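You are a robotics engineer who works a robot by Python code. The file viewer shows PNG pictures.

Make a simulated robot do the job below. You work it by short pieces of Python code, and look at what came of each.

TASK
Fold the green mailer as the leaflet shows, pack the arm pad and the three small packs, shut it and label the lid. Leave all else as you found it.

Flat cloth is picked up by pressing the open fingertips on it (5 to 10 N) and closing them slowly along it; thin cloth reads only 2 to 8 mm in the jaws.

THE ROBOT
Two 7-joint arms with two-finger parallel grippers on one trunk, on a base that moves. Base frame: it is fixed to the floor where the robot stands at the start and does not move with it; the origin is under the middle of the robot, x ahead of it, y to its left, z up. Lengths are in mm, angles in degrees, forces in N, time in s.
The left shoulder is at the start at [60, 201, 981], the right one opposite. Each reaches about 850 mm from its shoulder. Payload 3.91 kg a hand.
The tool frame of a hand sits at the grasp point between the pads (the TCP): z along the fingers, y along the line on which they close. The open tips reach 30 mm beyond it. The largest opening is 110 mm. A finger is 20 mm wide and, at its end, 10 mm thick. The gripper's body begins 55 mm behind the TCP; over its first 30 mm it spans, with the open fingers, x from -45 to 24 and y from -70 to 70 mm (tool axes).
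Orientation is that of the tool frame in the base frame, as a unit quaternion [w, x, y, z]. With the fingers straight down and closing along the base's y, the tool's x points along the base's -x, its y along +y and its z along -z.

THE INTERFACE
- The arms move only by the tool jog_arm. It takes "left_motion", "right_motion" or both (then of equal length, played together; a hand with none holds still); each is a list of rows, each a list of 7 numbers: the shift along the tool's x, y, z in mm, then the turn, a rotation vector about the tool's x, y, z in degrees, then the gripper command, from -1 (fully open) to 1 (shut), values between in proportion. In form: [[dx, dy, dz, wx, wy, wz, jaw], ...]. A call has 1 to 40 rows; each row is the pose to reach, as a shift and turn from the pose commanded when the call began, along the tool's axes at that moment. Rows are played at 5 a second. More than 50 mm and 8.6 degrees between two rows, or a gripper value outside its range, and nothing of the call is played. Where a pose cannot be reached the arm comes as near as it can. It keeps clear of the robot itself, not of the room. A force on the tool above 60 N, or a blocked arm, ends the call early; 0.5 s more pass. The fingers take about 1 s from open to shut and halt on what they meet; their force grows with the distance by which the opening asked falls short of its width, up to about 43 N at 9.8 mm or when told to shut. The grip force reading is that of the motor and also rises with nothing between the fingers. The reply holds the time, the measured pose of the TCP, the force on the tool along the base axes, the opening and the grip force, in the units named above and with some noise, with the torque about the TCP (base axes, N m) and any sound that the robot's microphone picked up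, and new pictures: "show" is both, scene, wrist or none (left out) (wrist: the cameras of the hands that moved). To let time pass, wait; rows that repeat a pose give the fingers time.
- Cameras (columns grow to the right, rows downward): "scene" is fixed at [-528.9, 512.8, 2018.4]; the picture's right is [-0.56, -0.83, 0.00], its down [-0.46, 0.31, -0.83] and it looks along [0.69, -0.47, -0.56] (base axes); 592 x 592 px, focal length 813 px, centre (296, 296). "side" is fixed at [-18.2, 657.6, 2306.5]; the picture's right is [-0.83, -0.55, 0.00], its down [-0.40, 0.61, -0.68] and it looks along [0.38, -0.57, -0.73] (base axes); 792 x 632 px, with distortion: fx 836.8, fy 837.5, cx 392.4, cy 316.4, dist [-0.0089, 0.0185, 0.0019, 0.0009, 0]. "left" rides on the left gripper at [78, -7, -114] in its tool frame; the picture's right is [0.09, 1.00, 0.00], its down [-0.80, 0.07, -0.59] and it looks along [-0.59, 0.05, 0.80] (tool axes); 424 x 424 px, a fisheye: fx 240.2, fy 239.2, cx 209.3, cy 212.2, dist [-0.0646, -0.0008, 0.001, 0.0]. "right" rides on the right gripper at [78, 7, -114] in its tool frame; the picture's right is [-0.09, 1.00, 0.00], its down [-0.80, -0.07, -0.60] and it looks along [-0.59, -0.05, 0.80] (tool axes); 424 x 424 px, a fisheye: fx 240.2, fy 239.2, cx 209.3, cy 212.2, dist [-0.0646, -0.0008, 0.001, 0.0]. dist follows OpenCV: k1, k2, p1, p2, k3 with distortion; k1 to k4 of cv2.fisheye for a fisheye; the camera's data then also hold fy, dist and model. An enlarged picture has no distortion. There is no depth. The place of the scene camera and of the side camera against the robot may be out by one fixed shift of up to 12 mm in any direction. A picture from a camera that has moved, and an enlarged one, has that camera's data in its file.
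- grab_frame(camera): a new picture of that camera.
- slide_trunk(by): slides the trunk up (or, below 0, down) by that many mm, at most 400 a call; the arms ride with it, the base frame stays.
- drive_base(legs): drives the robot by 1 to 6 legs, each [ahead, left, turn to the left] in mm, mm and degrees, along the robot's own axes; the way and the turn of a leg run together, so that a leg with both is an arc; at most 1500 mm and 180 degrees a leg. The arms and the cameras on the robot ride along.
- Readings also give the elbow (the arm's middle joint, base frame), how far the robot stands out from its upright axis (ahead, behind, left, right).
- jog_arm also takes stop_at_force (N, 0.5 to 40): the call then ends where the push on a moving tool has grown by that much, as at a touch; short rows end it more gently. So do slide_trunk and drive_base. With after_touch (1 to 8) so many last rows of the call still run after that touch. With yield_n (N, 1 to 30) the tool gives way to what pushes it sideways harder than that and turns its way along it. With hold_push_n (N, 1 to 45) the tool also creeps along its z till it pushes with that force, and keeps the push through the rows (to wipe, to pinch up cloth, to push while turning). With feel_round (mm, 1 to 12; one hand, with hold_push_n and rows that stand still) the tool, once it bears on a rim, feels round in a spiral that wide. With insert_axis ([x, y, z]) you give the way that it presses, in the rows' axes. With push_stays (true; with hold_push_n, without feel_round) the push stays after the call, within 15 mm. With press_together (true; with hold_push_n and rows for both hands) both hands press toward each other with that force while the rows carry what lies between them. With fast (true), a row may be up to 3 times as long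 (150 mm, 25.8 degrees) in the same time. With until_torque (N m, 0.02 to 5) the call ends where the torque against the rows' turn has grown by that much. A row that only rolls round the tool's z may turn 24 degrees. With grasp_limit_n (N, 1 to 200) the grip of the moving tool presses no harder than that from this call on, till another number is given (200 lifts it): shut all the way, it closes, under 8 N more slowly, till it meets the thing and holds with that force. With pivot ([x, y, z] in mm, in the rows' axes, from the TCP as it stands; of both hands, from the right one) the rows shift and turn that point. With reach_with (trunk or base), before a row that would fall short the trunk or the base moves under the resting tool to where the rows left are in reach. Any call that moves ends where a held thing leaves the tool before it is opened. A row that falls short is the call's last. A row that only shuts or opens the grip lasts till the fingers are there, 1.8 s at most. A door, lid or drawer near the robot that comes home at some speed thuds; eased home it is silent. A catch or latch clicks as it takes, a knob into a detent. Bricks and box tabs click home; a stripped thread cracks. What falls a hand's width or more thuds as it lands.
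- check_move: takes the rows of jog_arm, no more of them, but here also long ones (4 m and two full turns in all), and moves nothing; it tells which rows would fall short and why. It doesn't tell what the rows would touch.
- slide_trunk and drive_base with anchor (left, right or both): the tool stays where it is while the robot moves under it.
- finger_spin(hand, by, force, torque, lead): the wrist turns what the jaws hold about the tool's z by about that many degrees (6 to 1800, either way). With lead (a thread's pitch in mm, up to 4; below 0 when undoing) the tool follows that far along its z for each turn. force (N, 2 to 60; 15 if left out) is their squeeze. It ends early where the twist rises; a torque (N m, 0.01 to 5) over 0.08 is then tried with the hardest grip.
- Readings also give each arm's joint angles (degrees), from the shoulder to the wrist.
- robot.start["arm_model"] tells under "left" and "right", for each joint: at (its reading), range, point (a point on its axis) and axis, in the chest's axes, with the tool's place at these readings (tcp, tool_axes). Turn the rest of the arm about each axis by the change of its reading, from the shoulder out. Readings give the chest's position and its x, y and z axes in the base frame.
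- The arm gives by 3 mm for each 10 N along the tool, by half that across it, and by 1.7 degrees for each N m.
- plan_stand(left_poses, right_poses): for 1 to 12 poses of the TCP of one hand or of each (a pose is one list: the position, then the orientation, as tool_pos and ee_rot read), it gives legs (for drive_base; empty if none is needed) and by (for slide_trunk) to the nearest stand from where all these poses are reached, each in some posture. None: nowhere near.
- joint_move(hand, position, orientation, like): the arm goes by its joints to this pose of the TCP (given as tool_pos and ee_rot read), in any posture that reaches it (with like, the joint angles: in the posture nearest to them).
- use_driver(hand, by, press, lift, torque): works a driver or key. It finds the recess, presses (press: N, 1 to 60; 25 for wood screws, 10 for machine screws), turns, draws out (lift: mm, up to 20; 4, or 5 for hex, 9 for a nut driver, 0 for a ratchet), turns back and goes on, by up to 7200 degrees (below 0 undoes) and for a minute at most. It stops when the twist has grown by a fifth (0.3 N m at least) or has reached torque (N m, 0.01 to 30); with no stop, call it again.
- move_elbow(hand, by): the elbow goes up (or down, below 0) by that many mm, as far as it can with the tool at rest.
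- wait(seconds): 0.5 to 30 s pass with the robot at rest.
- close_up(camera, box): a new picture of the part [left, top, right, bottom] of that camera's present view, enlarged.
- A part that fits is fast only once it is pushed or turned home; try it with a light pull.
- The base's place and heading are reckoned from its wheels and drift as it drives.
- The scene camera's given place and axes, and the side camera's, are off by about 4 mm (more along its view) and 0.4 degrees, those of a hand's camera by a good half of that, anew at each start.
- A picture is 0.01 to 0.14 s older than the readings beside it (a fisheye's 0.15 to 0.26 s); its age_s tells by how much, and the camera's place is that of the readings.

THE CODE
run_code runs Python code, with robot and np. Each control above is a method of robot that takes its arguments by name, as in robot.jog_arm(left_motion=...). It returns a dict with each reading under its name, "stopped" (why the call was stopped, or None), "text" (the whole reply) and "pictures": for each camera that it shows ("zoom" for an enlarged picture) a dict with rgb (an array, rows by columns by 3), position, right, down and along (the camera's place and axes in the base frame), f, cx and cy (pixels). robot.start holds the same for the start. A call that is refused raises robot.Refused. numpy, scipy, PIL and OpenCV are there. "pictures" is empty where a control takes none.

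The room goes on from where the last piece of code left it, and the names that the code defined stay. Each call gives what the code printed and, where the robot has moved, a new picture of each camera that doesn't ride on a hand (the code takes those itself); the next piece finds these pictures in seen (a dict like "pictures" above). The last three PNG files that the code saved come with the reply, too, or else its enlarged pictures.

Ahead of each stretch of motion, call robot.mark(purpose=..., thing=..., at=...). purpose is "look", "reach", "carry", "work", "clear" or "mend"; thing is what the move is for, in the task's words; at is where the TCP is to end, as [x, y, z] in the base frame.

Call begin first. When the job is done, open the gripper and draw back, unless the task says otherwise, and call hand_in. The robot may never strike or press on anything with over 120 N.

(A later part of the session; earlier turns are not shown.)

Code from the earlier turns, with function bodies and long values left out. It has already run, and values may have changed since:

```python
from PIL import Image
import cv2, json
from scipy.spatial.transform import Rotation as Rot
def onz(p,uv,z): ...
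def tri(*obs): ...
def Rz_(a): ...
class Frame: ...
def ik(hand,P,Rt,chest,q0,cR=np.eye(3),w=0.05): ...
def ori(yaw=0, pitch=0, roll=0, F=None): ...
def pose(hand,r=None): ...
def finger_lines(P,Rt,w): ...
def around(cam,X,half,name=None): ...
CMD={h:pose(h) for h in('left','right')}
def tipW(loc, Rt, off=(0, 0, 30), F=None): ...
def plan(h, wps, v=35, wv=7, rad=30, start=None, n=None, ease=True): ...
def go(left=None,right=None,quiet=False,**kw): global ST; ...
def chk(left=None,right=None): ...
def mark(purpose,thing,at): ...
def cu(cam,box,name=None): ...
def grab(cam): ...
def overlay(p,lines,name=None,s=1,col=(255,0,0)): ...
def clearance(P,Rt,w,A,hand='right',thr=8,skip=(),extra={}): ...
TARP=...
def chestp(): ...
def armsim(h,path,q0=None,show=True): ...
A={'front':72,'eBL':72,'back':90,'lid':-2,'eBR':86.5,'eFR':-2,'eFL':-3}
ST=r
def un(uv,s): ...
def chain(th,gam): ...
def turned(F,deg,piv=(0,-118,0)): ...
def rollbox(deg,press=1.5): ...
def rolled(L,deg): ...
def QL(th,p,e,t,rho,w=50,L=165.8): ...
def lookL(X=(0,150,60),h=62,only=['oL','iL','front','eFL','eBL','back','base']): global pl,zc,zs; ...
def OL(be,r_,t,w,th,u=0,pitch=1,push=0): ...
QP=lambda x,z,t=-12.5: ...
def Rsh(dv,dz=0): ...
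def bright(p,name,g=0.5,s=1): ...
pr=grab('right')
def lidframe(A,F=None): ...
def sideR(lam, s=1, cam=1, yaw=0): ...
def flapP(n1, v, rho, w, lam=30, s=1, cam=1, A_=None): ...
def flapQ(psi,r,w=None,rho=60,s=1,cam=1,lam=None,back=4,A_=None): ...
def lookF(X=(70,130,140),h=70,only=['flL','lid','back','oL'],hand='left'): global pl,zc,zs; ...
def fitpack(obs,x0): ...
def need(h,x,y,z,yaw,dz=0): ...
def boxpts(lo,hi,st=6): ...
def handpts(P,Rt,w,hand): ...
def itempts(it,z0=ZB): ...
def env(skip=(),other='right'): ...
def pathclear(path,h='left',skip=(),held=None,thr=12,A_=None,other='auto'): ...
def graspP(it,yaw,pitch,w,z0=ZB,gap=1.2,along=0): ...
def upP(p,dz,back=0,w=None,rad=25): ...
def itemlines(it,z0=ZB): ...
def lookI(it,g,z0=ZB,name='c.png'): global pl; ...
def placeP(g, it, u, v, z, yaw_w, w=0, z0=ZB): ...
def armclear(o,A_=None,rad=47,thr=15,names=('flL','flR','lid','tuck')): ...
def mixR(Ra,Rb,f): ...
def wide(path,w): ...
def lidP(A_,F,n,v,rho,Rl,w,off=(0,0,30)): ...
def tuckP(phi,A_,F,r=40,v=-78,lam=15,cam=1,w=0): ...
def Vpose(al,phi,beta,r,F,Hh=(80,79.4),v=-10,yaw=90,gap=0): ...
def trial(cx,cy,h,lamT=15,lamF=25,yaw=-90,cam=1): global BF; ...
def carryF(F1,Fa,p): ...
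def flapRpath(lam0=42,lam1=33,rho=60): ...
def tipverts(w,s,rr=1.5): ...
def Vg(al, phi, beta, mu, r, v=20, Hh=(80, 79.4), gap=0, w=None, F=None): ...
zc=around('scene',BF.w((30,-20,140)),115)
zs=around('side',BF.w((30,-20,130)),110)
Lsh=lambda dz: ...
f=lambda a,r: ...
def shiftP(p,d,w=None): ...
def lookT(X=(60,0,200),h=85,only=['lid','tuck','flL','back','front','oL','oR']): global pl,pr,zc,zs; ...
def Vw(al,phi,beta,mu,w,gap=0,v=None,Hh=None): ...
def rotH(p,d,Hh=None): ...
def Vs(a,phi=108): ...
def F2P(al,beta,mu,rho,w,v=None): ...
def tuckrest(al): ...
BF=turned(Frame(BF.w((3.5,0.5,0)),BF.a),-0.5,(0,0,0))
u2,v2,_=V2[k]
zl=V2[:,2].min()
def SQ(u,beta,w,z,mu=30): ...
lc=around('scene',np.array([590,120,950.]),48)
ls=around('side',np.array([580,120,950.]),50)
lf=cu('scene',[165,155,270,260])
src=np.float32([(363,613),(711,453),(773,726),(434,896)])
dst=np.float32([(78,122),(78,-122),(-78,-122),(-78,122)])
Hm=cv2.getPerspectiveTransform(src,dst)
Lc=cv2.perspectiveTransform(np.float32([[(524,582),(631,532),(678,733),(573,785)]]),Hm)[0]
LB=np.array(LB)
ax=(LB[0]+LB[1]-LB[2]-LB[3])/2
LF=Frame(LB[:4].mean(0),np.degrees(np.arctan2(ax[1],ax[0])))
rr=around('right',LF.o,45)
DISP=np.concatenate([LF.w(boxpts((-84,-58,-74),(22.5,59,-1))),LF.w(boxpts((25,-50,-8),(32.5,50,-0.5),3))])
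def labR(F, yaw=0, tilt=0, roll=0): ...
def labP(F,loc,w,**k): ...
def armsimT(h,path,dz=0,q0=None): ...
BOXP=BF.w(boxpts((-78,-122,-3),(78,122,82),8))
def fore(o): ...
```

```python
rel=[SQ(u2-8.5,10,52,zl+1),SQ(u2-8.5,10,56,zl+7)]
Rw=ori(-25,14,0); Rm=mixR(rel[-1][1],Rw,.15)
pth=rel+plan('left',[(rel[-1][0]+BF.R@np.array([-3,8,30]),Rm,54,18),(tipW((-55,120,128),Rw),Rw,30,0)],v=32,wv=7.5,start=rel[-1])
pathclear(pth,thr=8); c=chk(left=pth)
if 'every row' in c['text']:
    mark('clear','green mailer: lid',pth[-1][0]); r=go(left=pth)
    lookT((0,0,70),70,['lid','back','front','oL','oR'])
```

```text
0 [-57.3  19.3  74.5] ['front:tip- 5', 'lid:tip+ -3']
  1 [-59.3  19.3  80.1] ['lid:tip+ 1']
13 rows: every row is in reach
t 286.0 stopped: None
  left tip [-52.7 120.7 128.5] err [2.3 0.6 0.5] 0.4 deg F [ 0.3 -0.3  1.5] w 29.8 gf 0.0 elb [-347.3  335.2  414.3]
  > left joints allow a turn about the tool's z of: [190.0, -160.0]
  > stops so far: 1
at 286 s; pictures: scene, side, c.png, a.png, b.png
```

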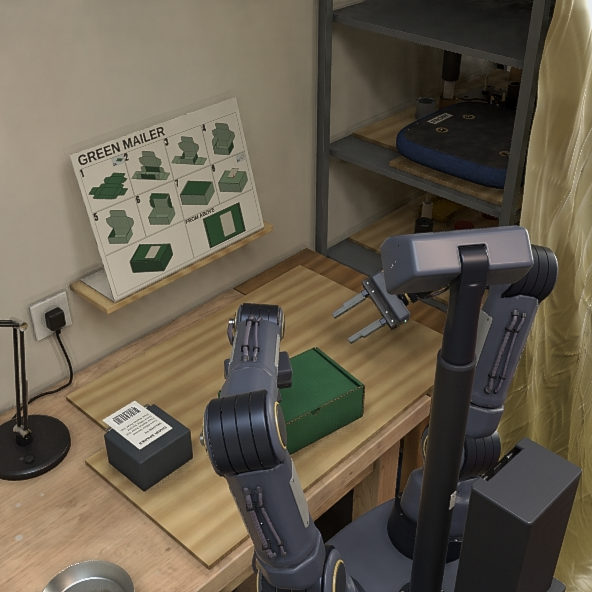

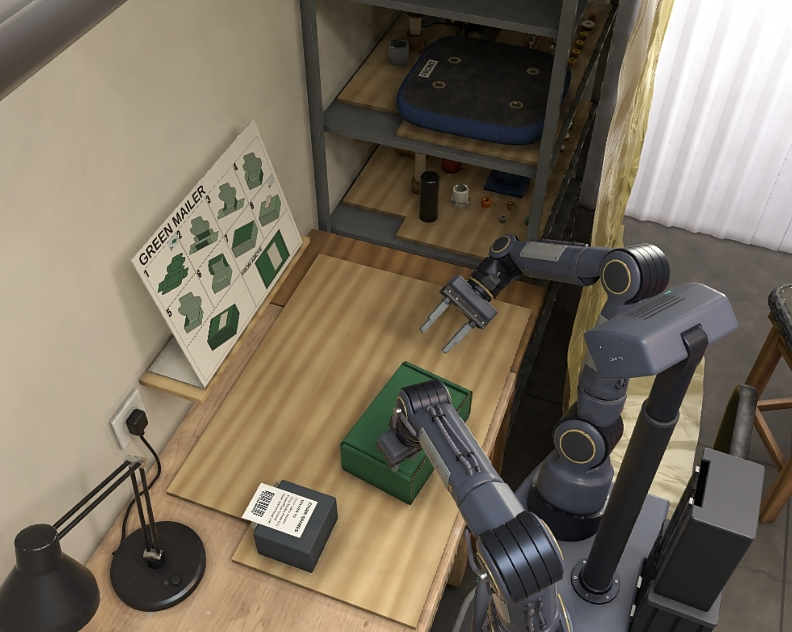

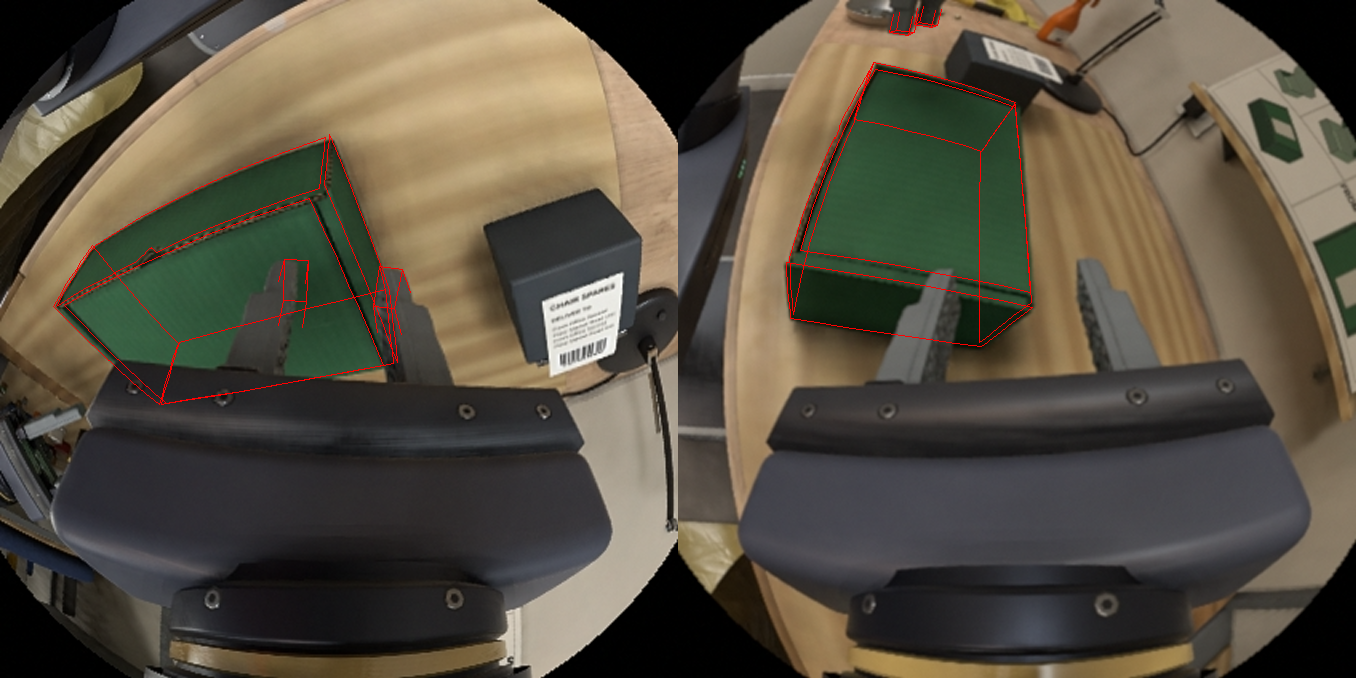

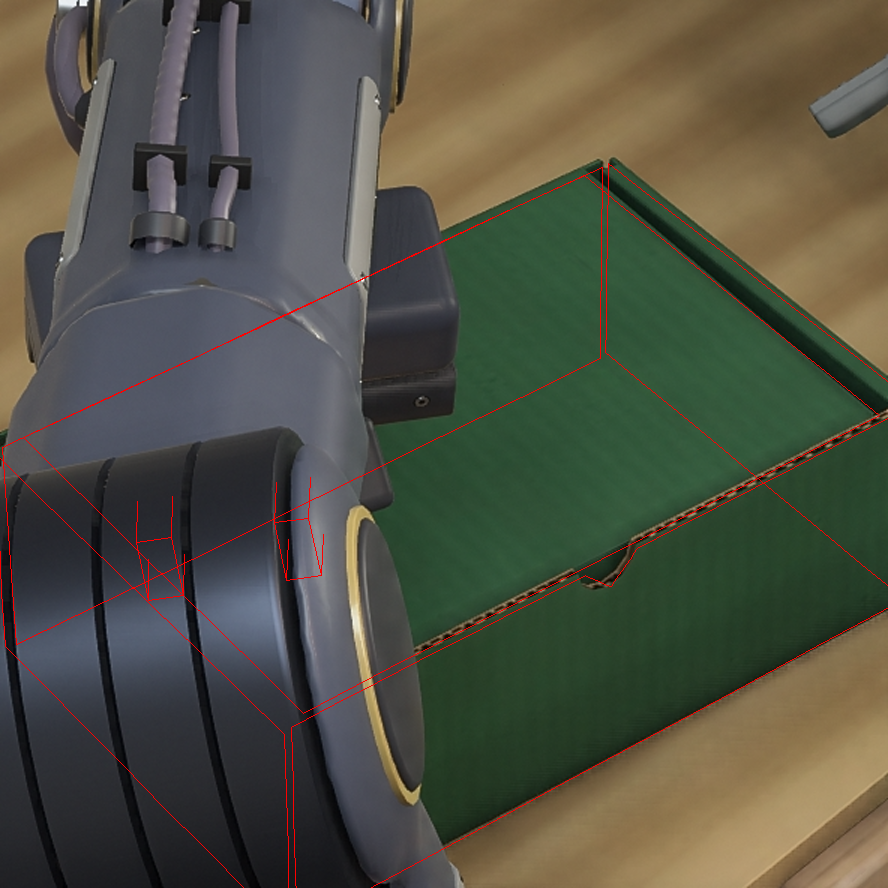

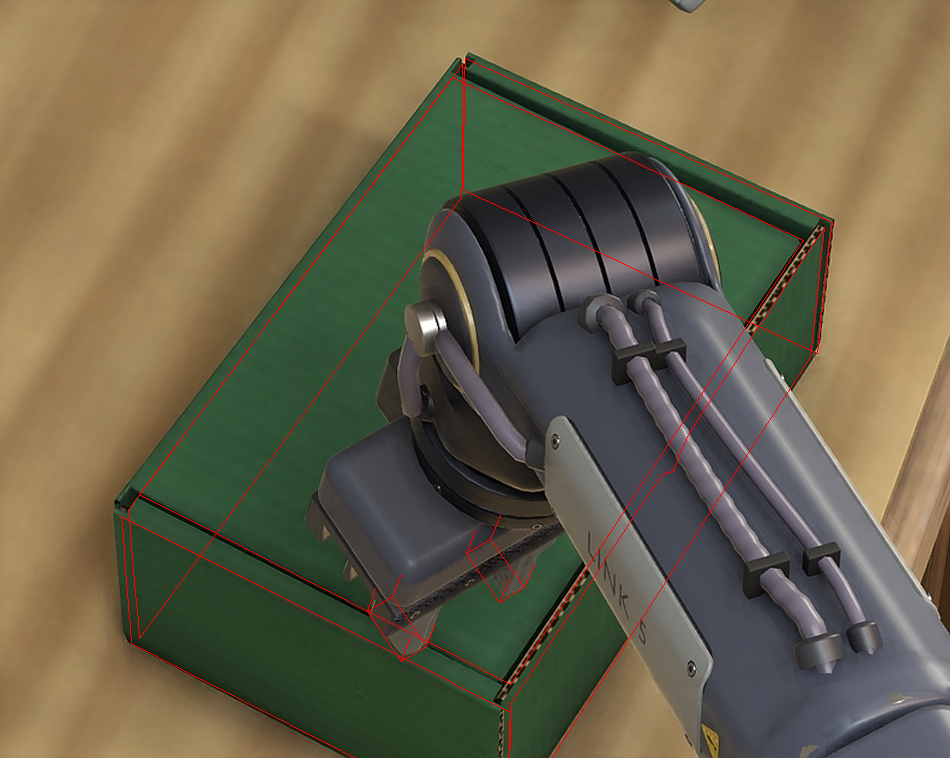

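```python
A.update(back=88.7,lid=92,tuck=88,flR=102,flL=90); ITEMS={}
YW=8
g=labP(LF,(48,-23,-0.5),24,yaw=YW); prep=(g[0]-32*g[1][:,2],g[1],24)
mid=labP(BF,(165,-20,125),34,yaw=YW-6,tilt=8,roll=-8)
pth=plan('right',[mid+(70,),(g[0]-85*g[1][:,2]+np.array([0,0,6]),g[1],26,25),prep+(0,)],v=36,wv=7.5)
print(len(pth)); pathclear(pth,'right',thr=20); o=armsim('right',pth); print(fore(o),[int(x[2]) for x in o],[int(x[3][5][2]) for x in o])
c=chk(right=pth+[g])
if 'every row' in c['text']:
    mark('reach','label',g[0]); r=go(right=pth)
    def lookLab(X=None,h=45):
        global pr,zc,zs
        X=LF.w((35,-30,0)) if X is None else X; FL=list(finger_lines(*pose('right'),ST['right_width']))
        pr=grab('right'); overlay(pr,FL+[list(np.concatenate([np.linspace(LB[i],LB[(i+1)%4],6) for i in range(4)]))],'c.png',2.2)
        zc=around('scene',X,h); overlay(zc,FL,'a.png',1.5); zs=around('side',X,h); overlay(zs,FL,'b.png',1.2)
    lookLab(); print(LF.l(pose('right')[0]+30*pose('right')[1][:,2]))
```

```text
17
  16 [163.7 240.   70.5] ['disp:tip- 11,tip+ 15']
max err 0.0 tarp axis dist min 97 end q [ -6.2  66.9   1.6  57.1  70.3  81.1 -29.4] elbow [  -6.5 -111.1  221.9]
[225, 210, 195, 179, 163, 148, 136, 125, 111, 92, 74, 59, 49, 42, 34, 29, 27] [97, 107, 117, 125, 132, 139, 151, 166, 183, 199, 214, 228, 241, 253, 264, 270, 273] [1140, 1126, 1112, 1100, 1087, 1076, 1065, 1055, 1045, 1033, 1020, 1008, 995, 983, 972, 967, 966]
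18 rows: every row is in reach
t 290.3 stopped: None
  right tip [162.1 242.4  70.9] err [-1.4  2.4  0.3] 0.4 deg F [-0.7  0.2 -0.9] w 24.4 gf 0.0 elb [  -6.5 -110.2  224.1]
  > right joints allow a turn about the tool's z of: [200.0, -150.0]
  > stops so far: 1
[ 51.2 -52.1  -0.1]
at 290 s; pictures: scene, side, c.png, a.png, b.png
```

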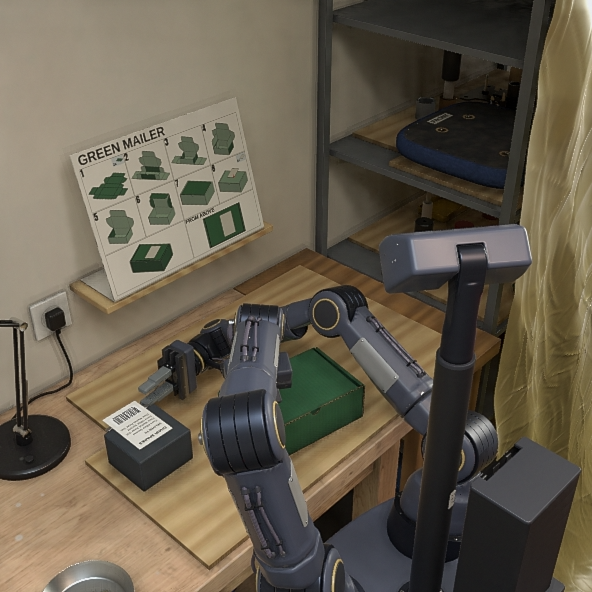

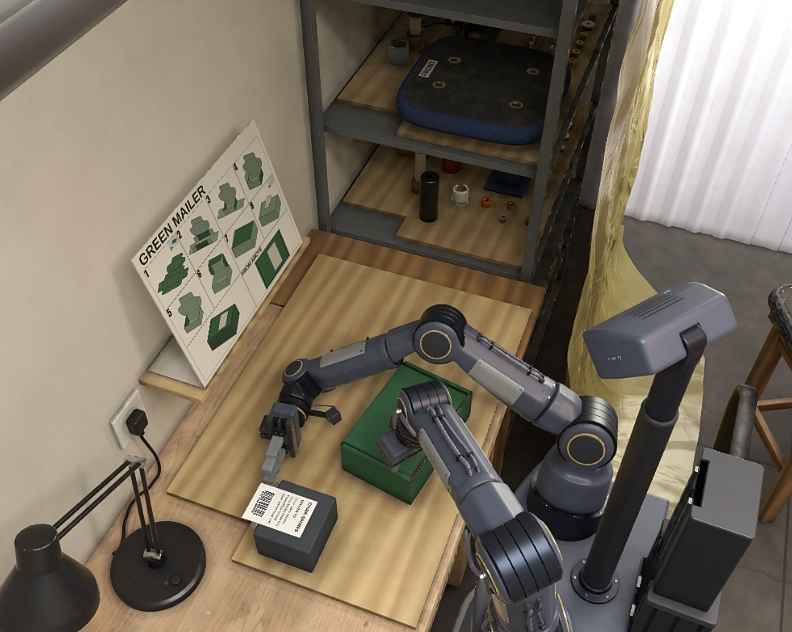

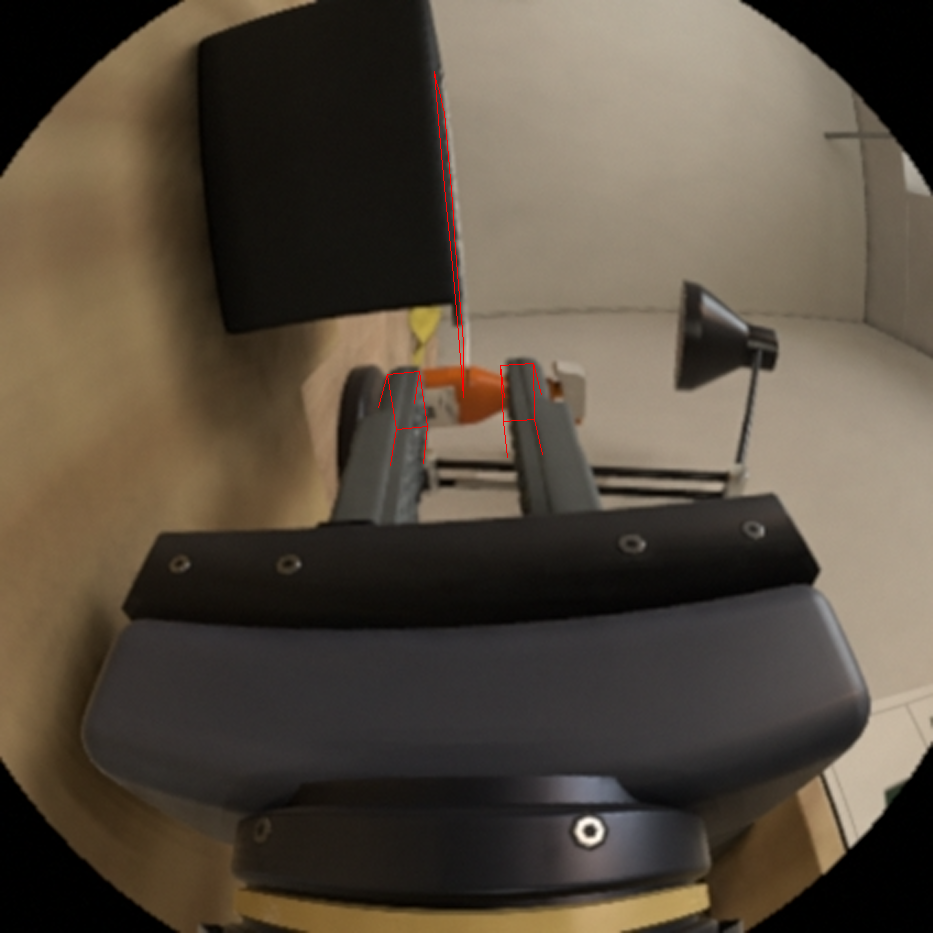

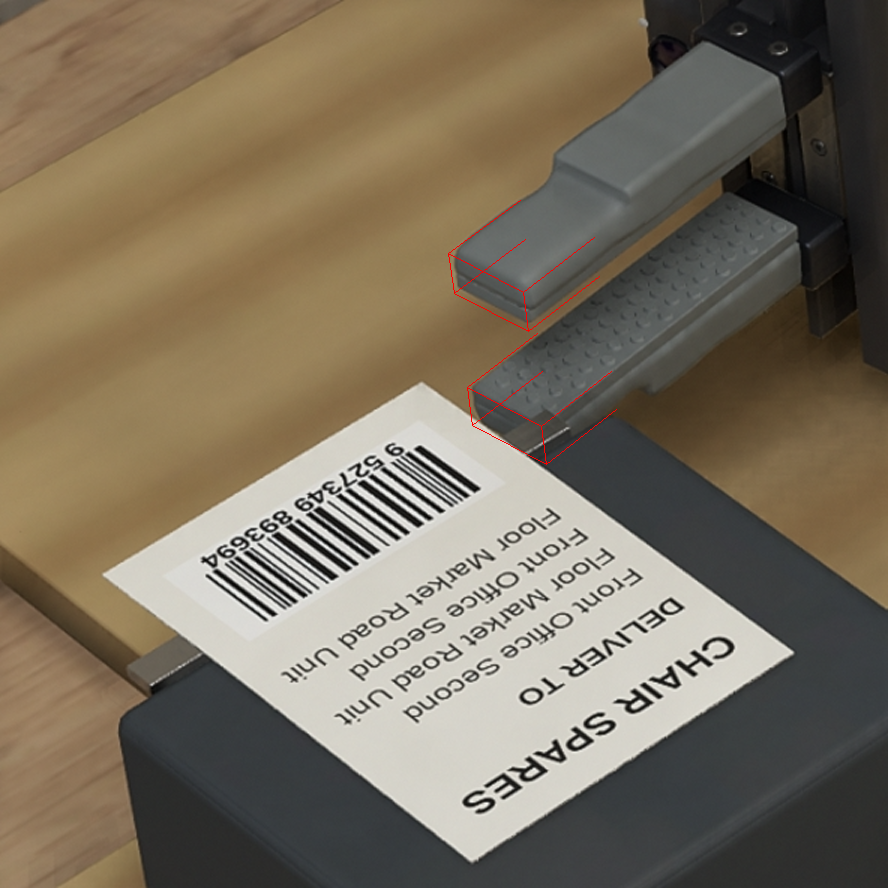

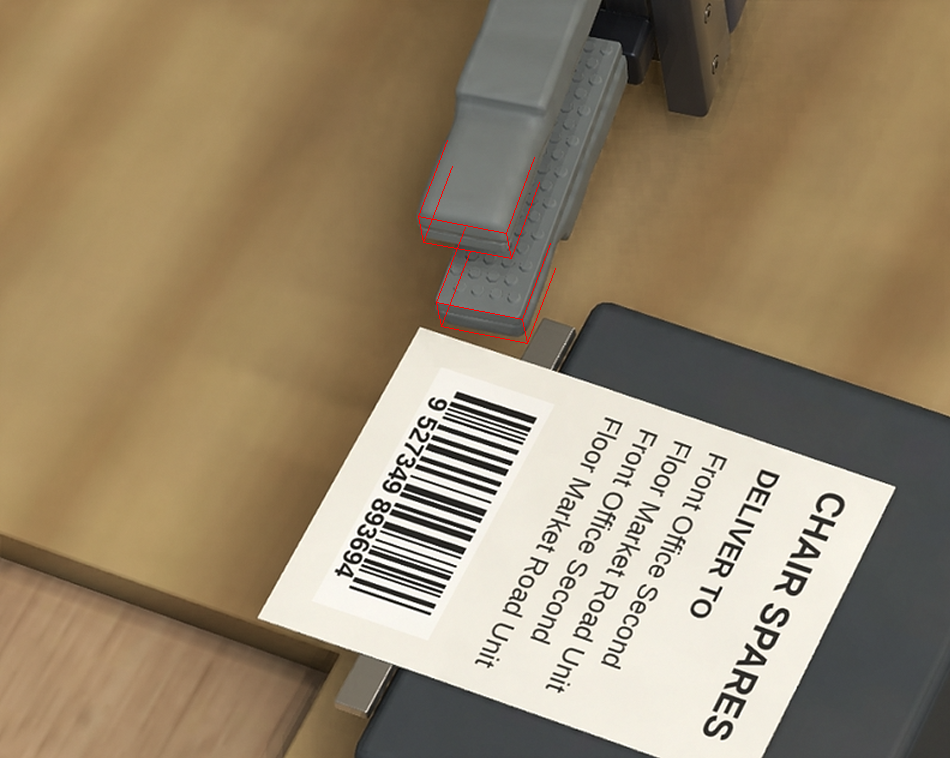

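```python
lookLab()
print(robot.start['text'][:3000] if 'text' in robot.start else '')
```

```text
time: 0.0
left_tool_pos: [370.6, -74.9, 1086.2]
left_ee_rot: [-0.001, 0.0, 1.0, 0.001]
left_force: [0.0, -0.2, 1.1]
left_torque: [0.02, -0.01, -0.02]
left_width: 110.0
left_finger_force: 0.0
left_joint angles: [-52.0, 32.1, -3.5, 74.6, -11.2, 88.7, 50.5]
left_elbow: [170.9, 165.9, 1297.2]
right_tool_pos: [322.6, -401.8, 1067.3]
right_ee_rot: [-0.001, 0.0, 1.0, 0.001]
right_force: [-0.4, 0.3, -0.4]
right_torque: [0.02, -0.03, 0.03]
right_width: 109.9
right_finger_force: 0.1
right_joint angles: [18.2, -6.2, 0.0, 95.1, -19.1, 84.8, -17.5]
right_elbow: [24.2, -306.2, 1303.2]
trunk travel left (down, up): [-425.0, 165.0]
robot x, y, heading: [2.4, 0.4, 0.1]
stands out: [423.0, 287.0, 297.0, 471.0]
chest position: [1.8, -0.1, 980.6]
chest axes: [[1.0, 0.0, -0.0011], [0.0, 1.0, 0.001], [0.0011, -0.001, 1.0]]
at 290 s; pictures: c.png, a.png, b.png
```

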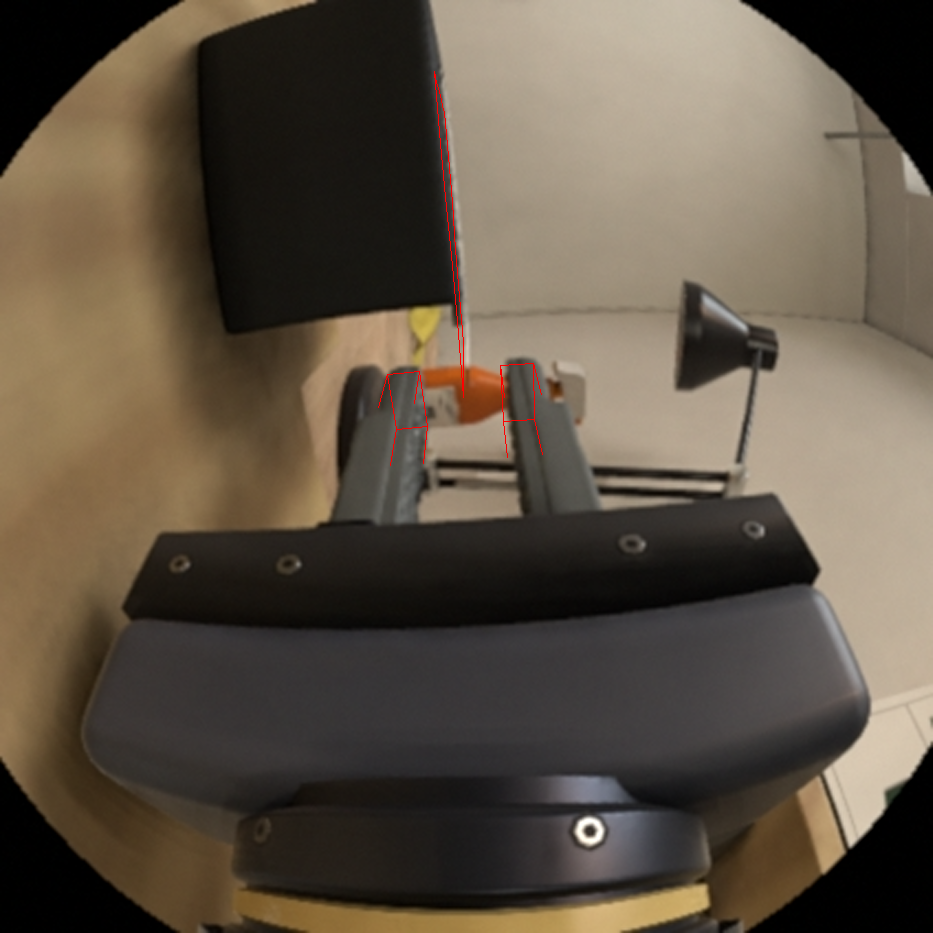

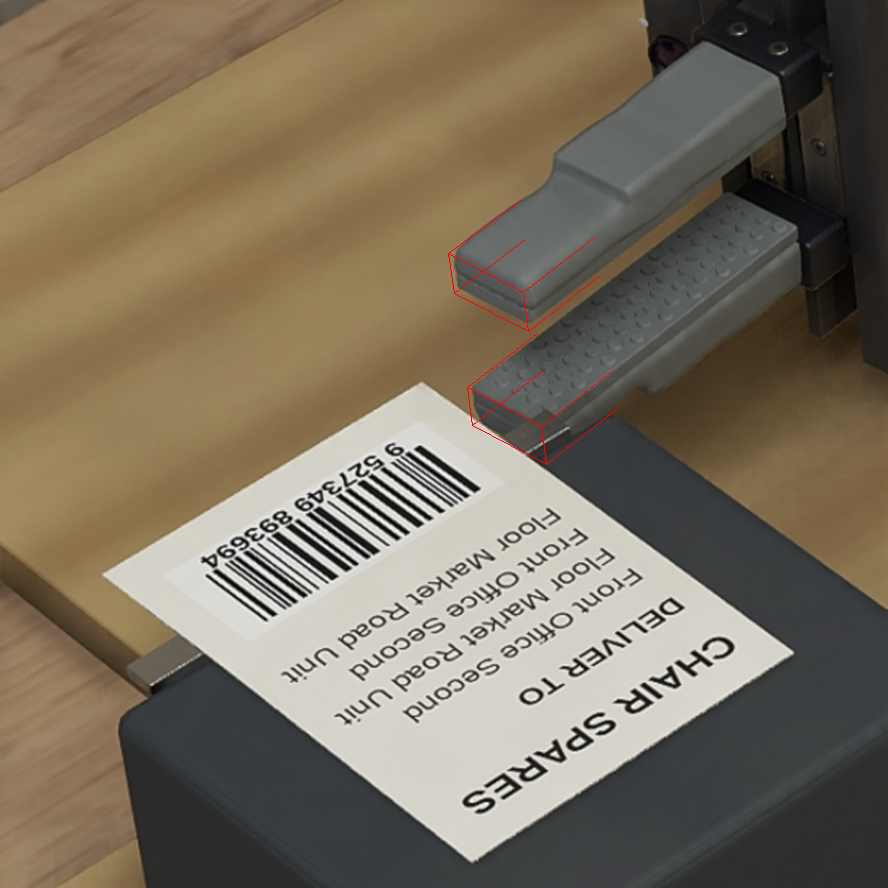

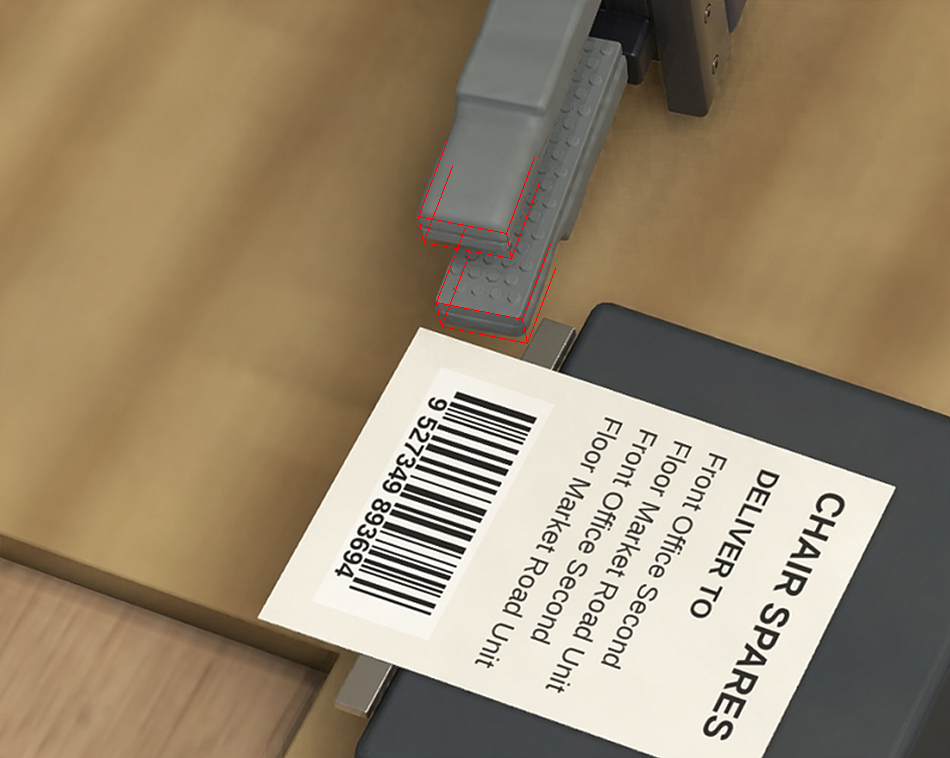

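```python
g=labP(LF,(48.5,-23.5,0.0),24,yaw=8)
p=plan('right',[(g[0],g[1],16,0)],v=12)
mark('reach','label',g[0])
go(right=p+[(g[0],g[1],0)])
P,Rt=pose('right'); print('tip LF',LF.l(P+30*Rt[:,2]))
lookLab()
```

```text
t 292.1 stopped: None
  right tip [152.4 271.1  72.9] err [-2.1  1.1  1.8] 0.5 deg F [-0.2  0.2  2.5] w 0.0 gf 38.4 elb [ -9.5 -97.1 224.3]
  > right joints allow a turn about the tool's z of: [200.0, -150.0]
  > stops so far: 1
tip LF [ 46.4 -22.1   1.9]
at 292 s; pictures: scene, side, c.png, a.png, b.png
```

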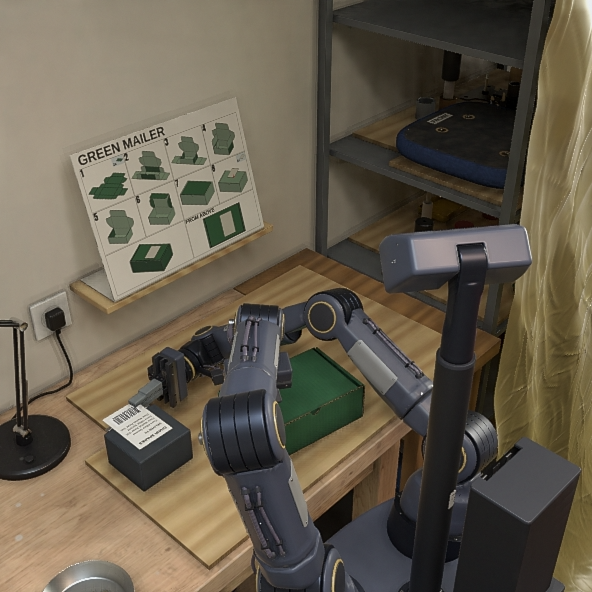

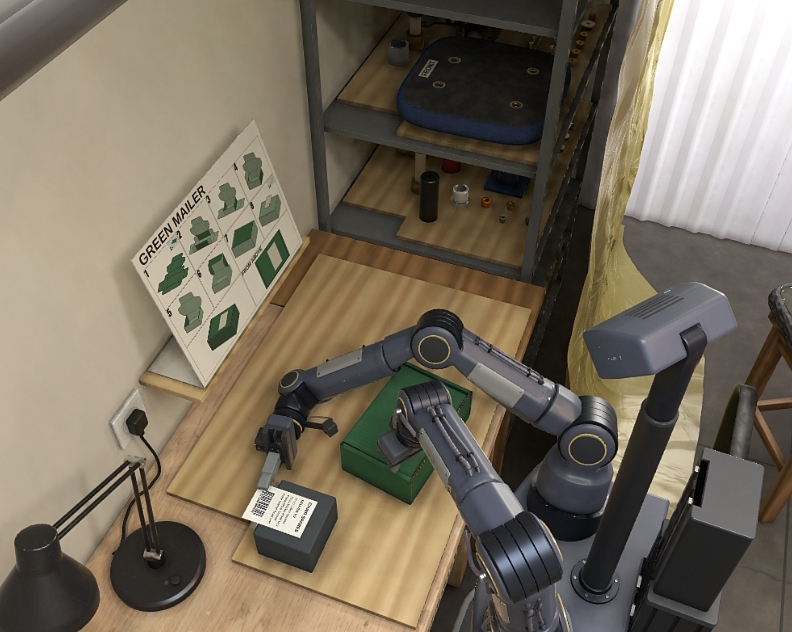

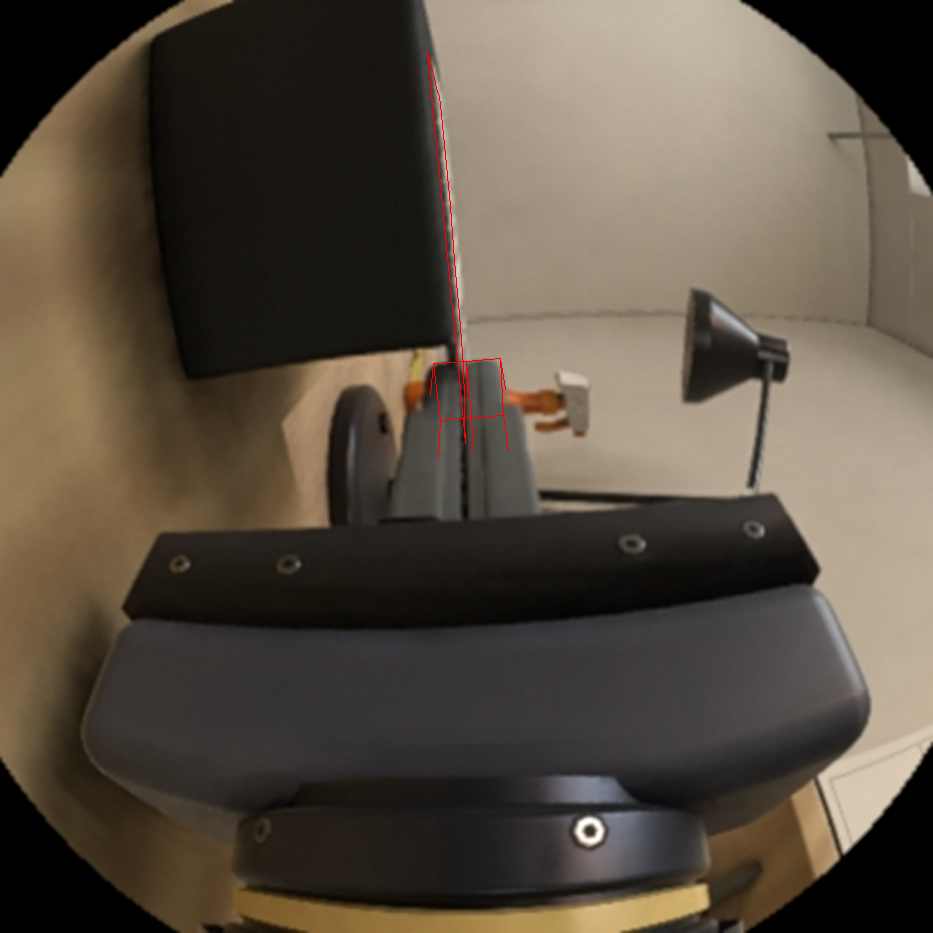

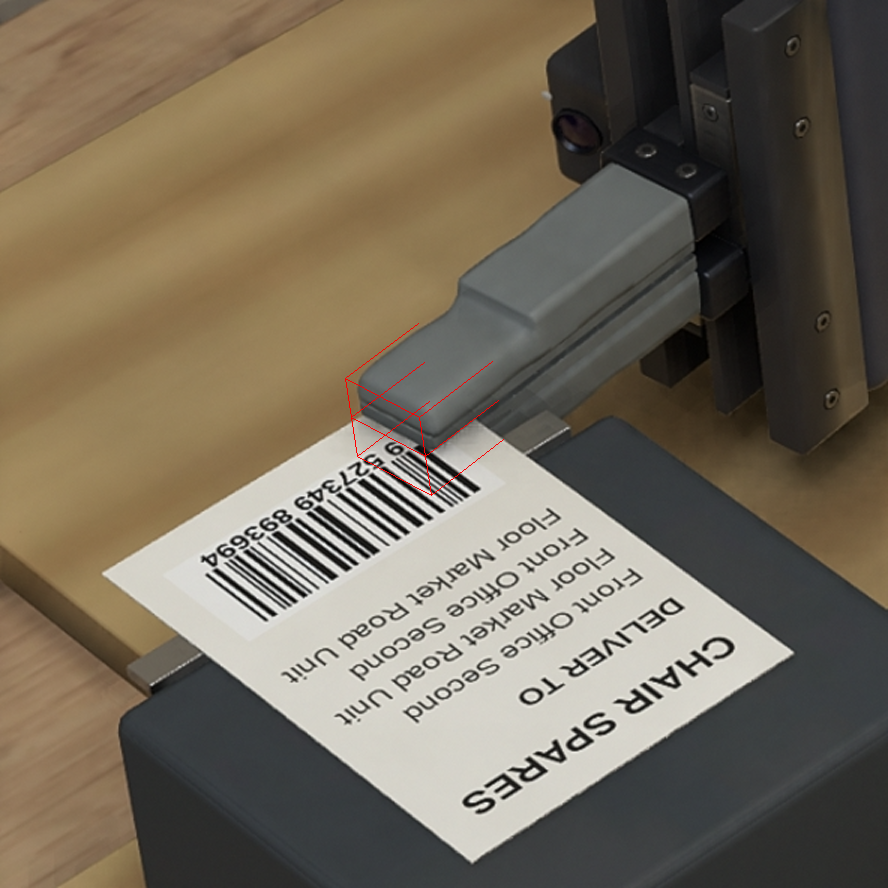

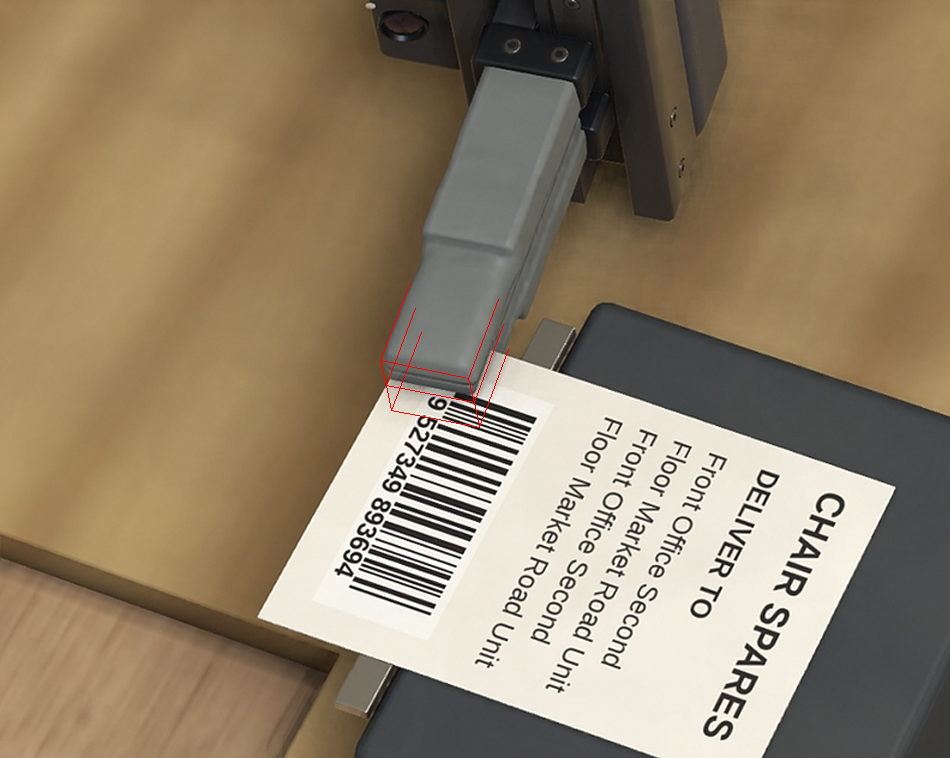

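```python
P,Rt=pose('right'); LBt=(np.array(LB[:4])+[0,0,1.5]-P)@Rt; print('label corners in tool',LBt)
g1=labP(LF,(46.5,-23.5,16),0,yaw=8,roll=6)
p=plan('right',[(g1[0],g1[1],0,0)],v=4,ease=False)
mark('work','label (peel off the dispenser)',g1[0])
go(right=p,stop_at_force=10)
P,Rt=pose('right'); print('tip LF',LF.l(P+30*Rt[:,2]), ST['right_torque'])
lookLab(h=60)
```

```text
label corners in tool [[ -8.1  -0.6  13. ]
 [-19.2  -1.5  87.7]
 [ 93.8  -0.6 104.4]
 [104.6  -0.4  29.2]]
t 293.6 stopped: None
  right tip [151.6 269.5  86.6] err [-1.  -0.2 -0.5] 0.2 deg F [0.4 1.  1.8] w 0.0 gf 37.9 elb [-15.5 -99.8 238.9]
  > right joints allow a turn about the tool's z of: [200.0, -140.0]
  > stops so far: 1
tip LF [ 45.4 -23.5  15.5] [0.01, 0.0, 0.0]
at 294 s; pictures: scene, side, c.png, a.png, b.png
```

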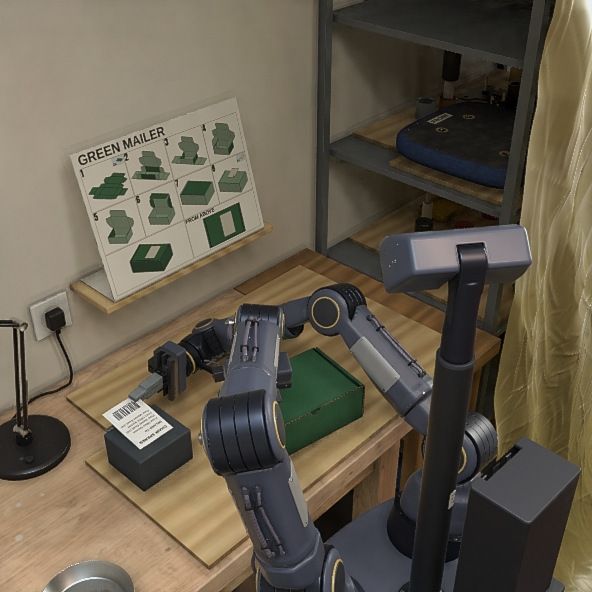

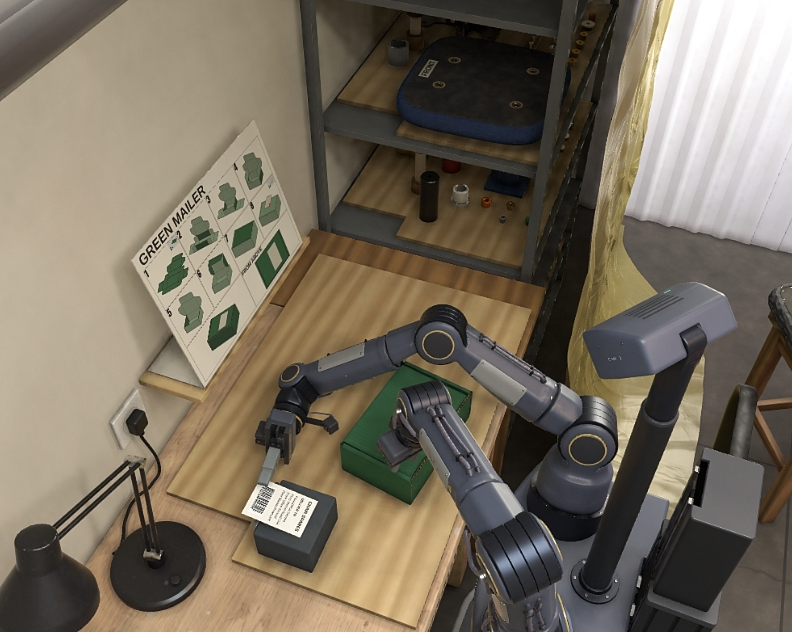

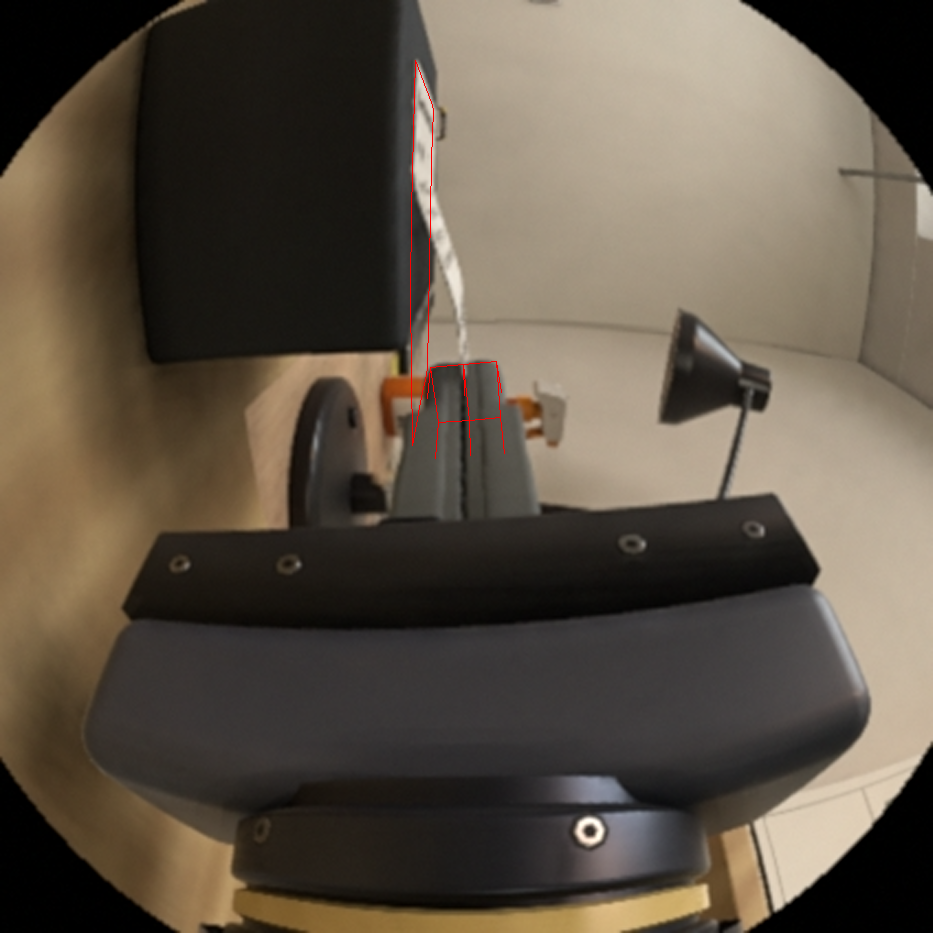

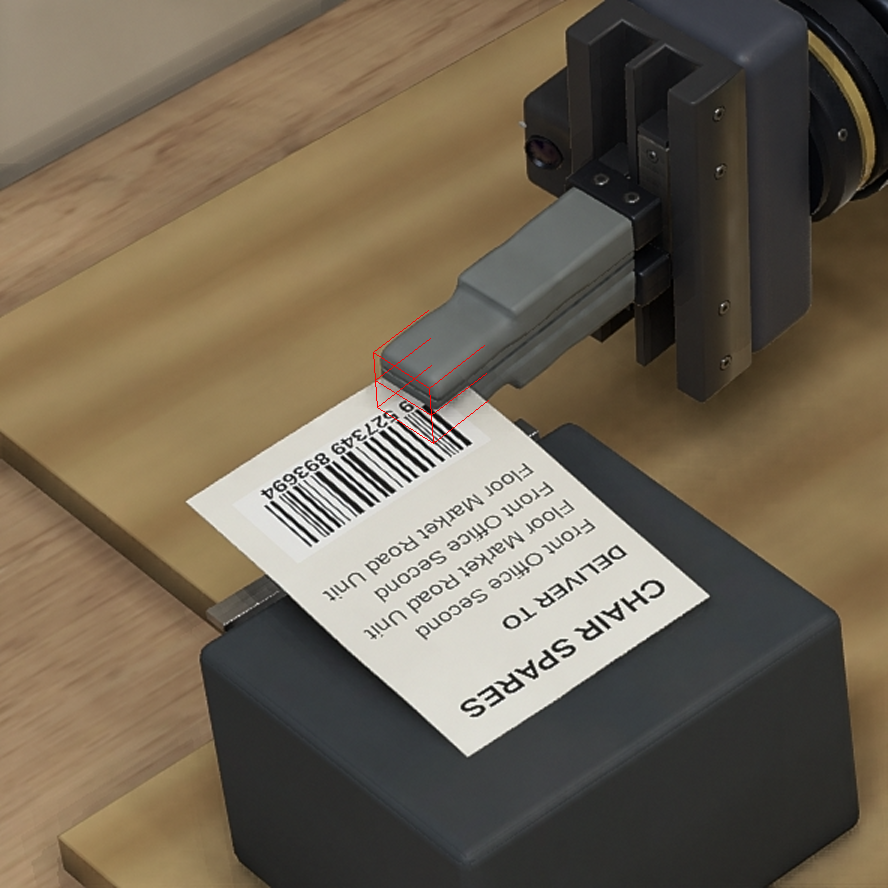

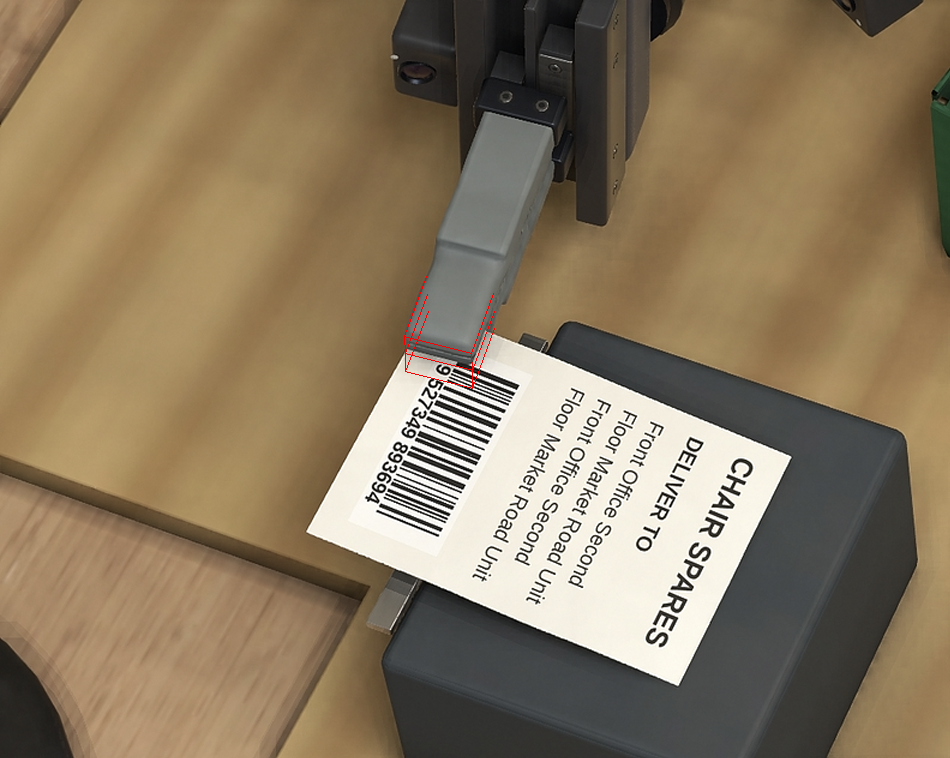

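```python
g2=labP(LF,(38,-23.5,44),0,yaw=8,roll=14)
g3=labP(LF,(36,-23.5,62),0,yaw=8,roll=12)
p=plan('right',[(g2[0],g2[1],0,10),(g3[0],g3[1],0,0)],v=5,ease=False)
r=chk(right=p)
pathclear(p[::2],'right',thr=20)
```

```text
10 rows: every row is in reach
  0 [151.3 269.5  91.5] ['disp:fin- 8,tip- 9,tip+ 19']
  1 [148.6 269.  100.5] ['back:cam 19', 'lid:cam 19', 'eBL:cam 19', 'disp:fin- 14,tip- 17']
  2 [146.  268.6 109.4] ['back:cam 19', 'lid:cam 19', 'eBL:cam 20', 'oL:cam 20']
at 294 s; pictures: scene, side
```

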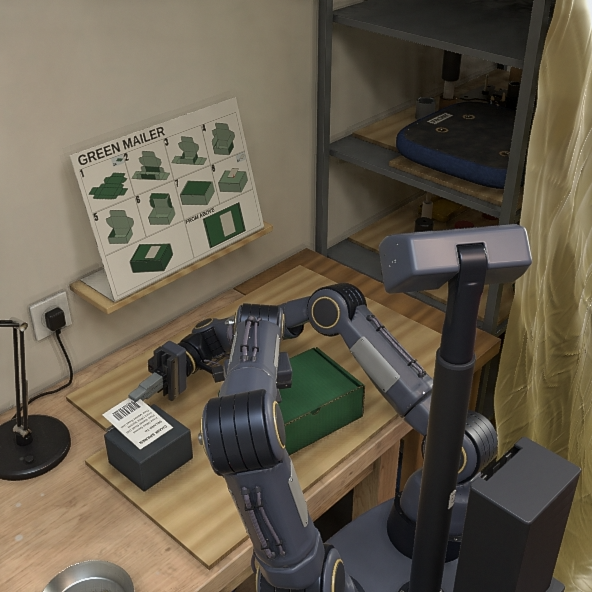

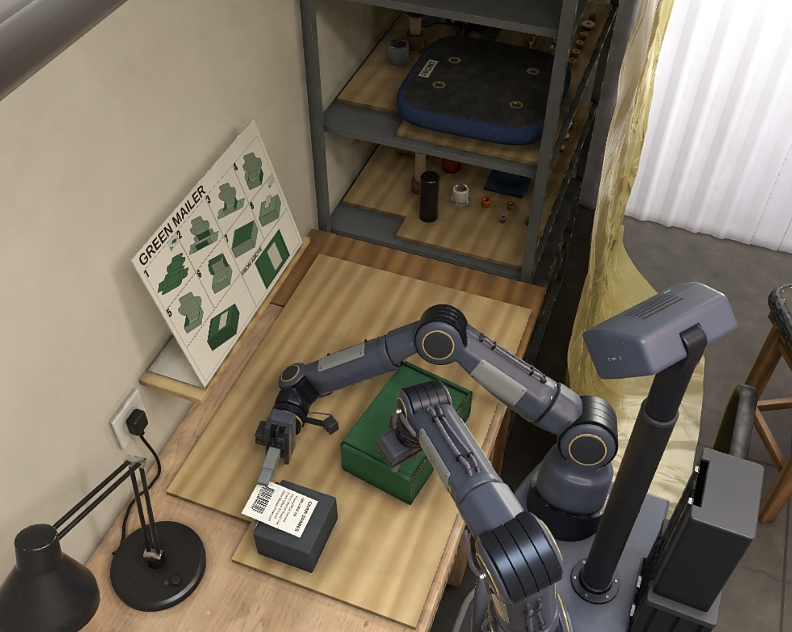

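```python
mark('work','label (peel off the dispenser)',g3[0])
go(right=p,stop_at_force=10)
P,Rt=pose('right'); print('tip LF',LF.l(P+30*Rt[:,2]), ST['right_torque'])
lookLab(LF.w((0,-10,30)),h=60)
```

```text
t 296.1 stopped: None
  right tip [140.7 269.  132.1] err [-1.6  1.  -0.9] 0.0 deg F [-0.4  0.3  0.3] w 0.0 gf 38.8 elb [ -32.8 -106.9  267.4]
  > right joints allow a turn about the tool's z of: [210.0, -140.0]
  > stops so far: 1
tip LF [ 34.6 -22.2  61.1] [0.02, 0.01, 0.01]
at 296 s; pictures: scene, side, c.png, a.png, b.png
```

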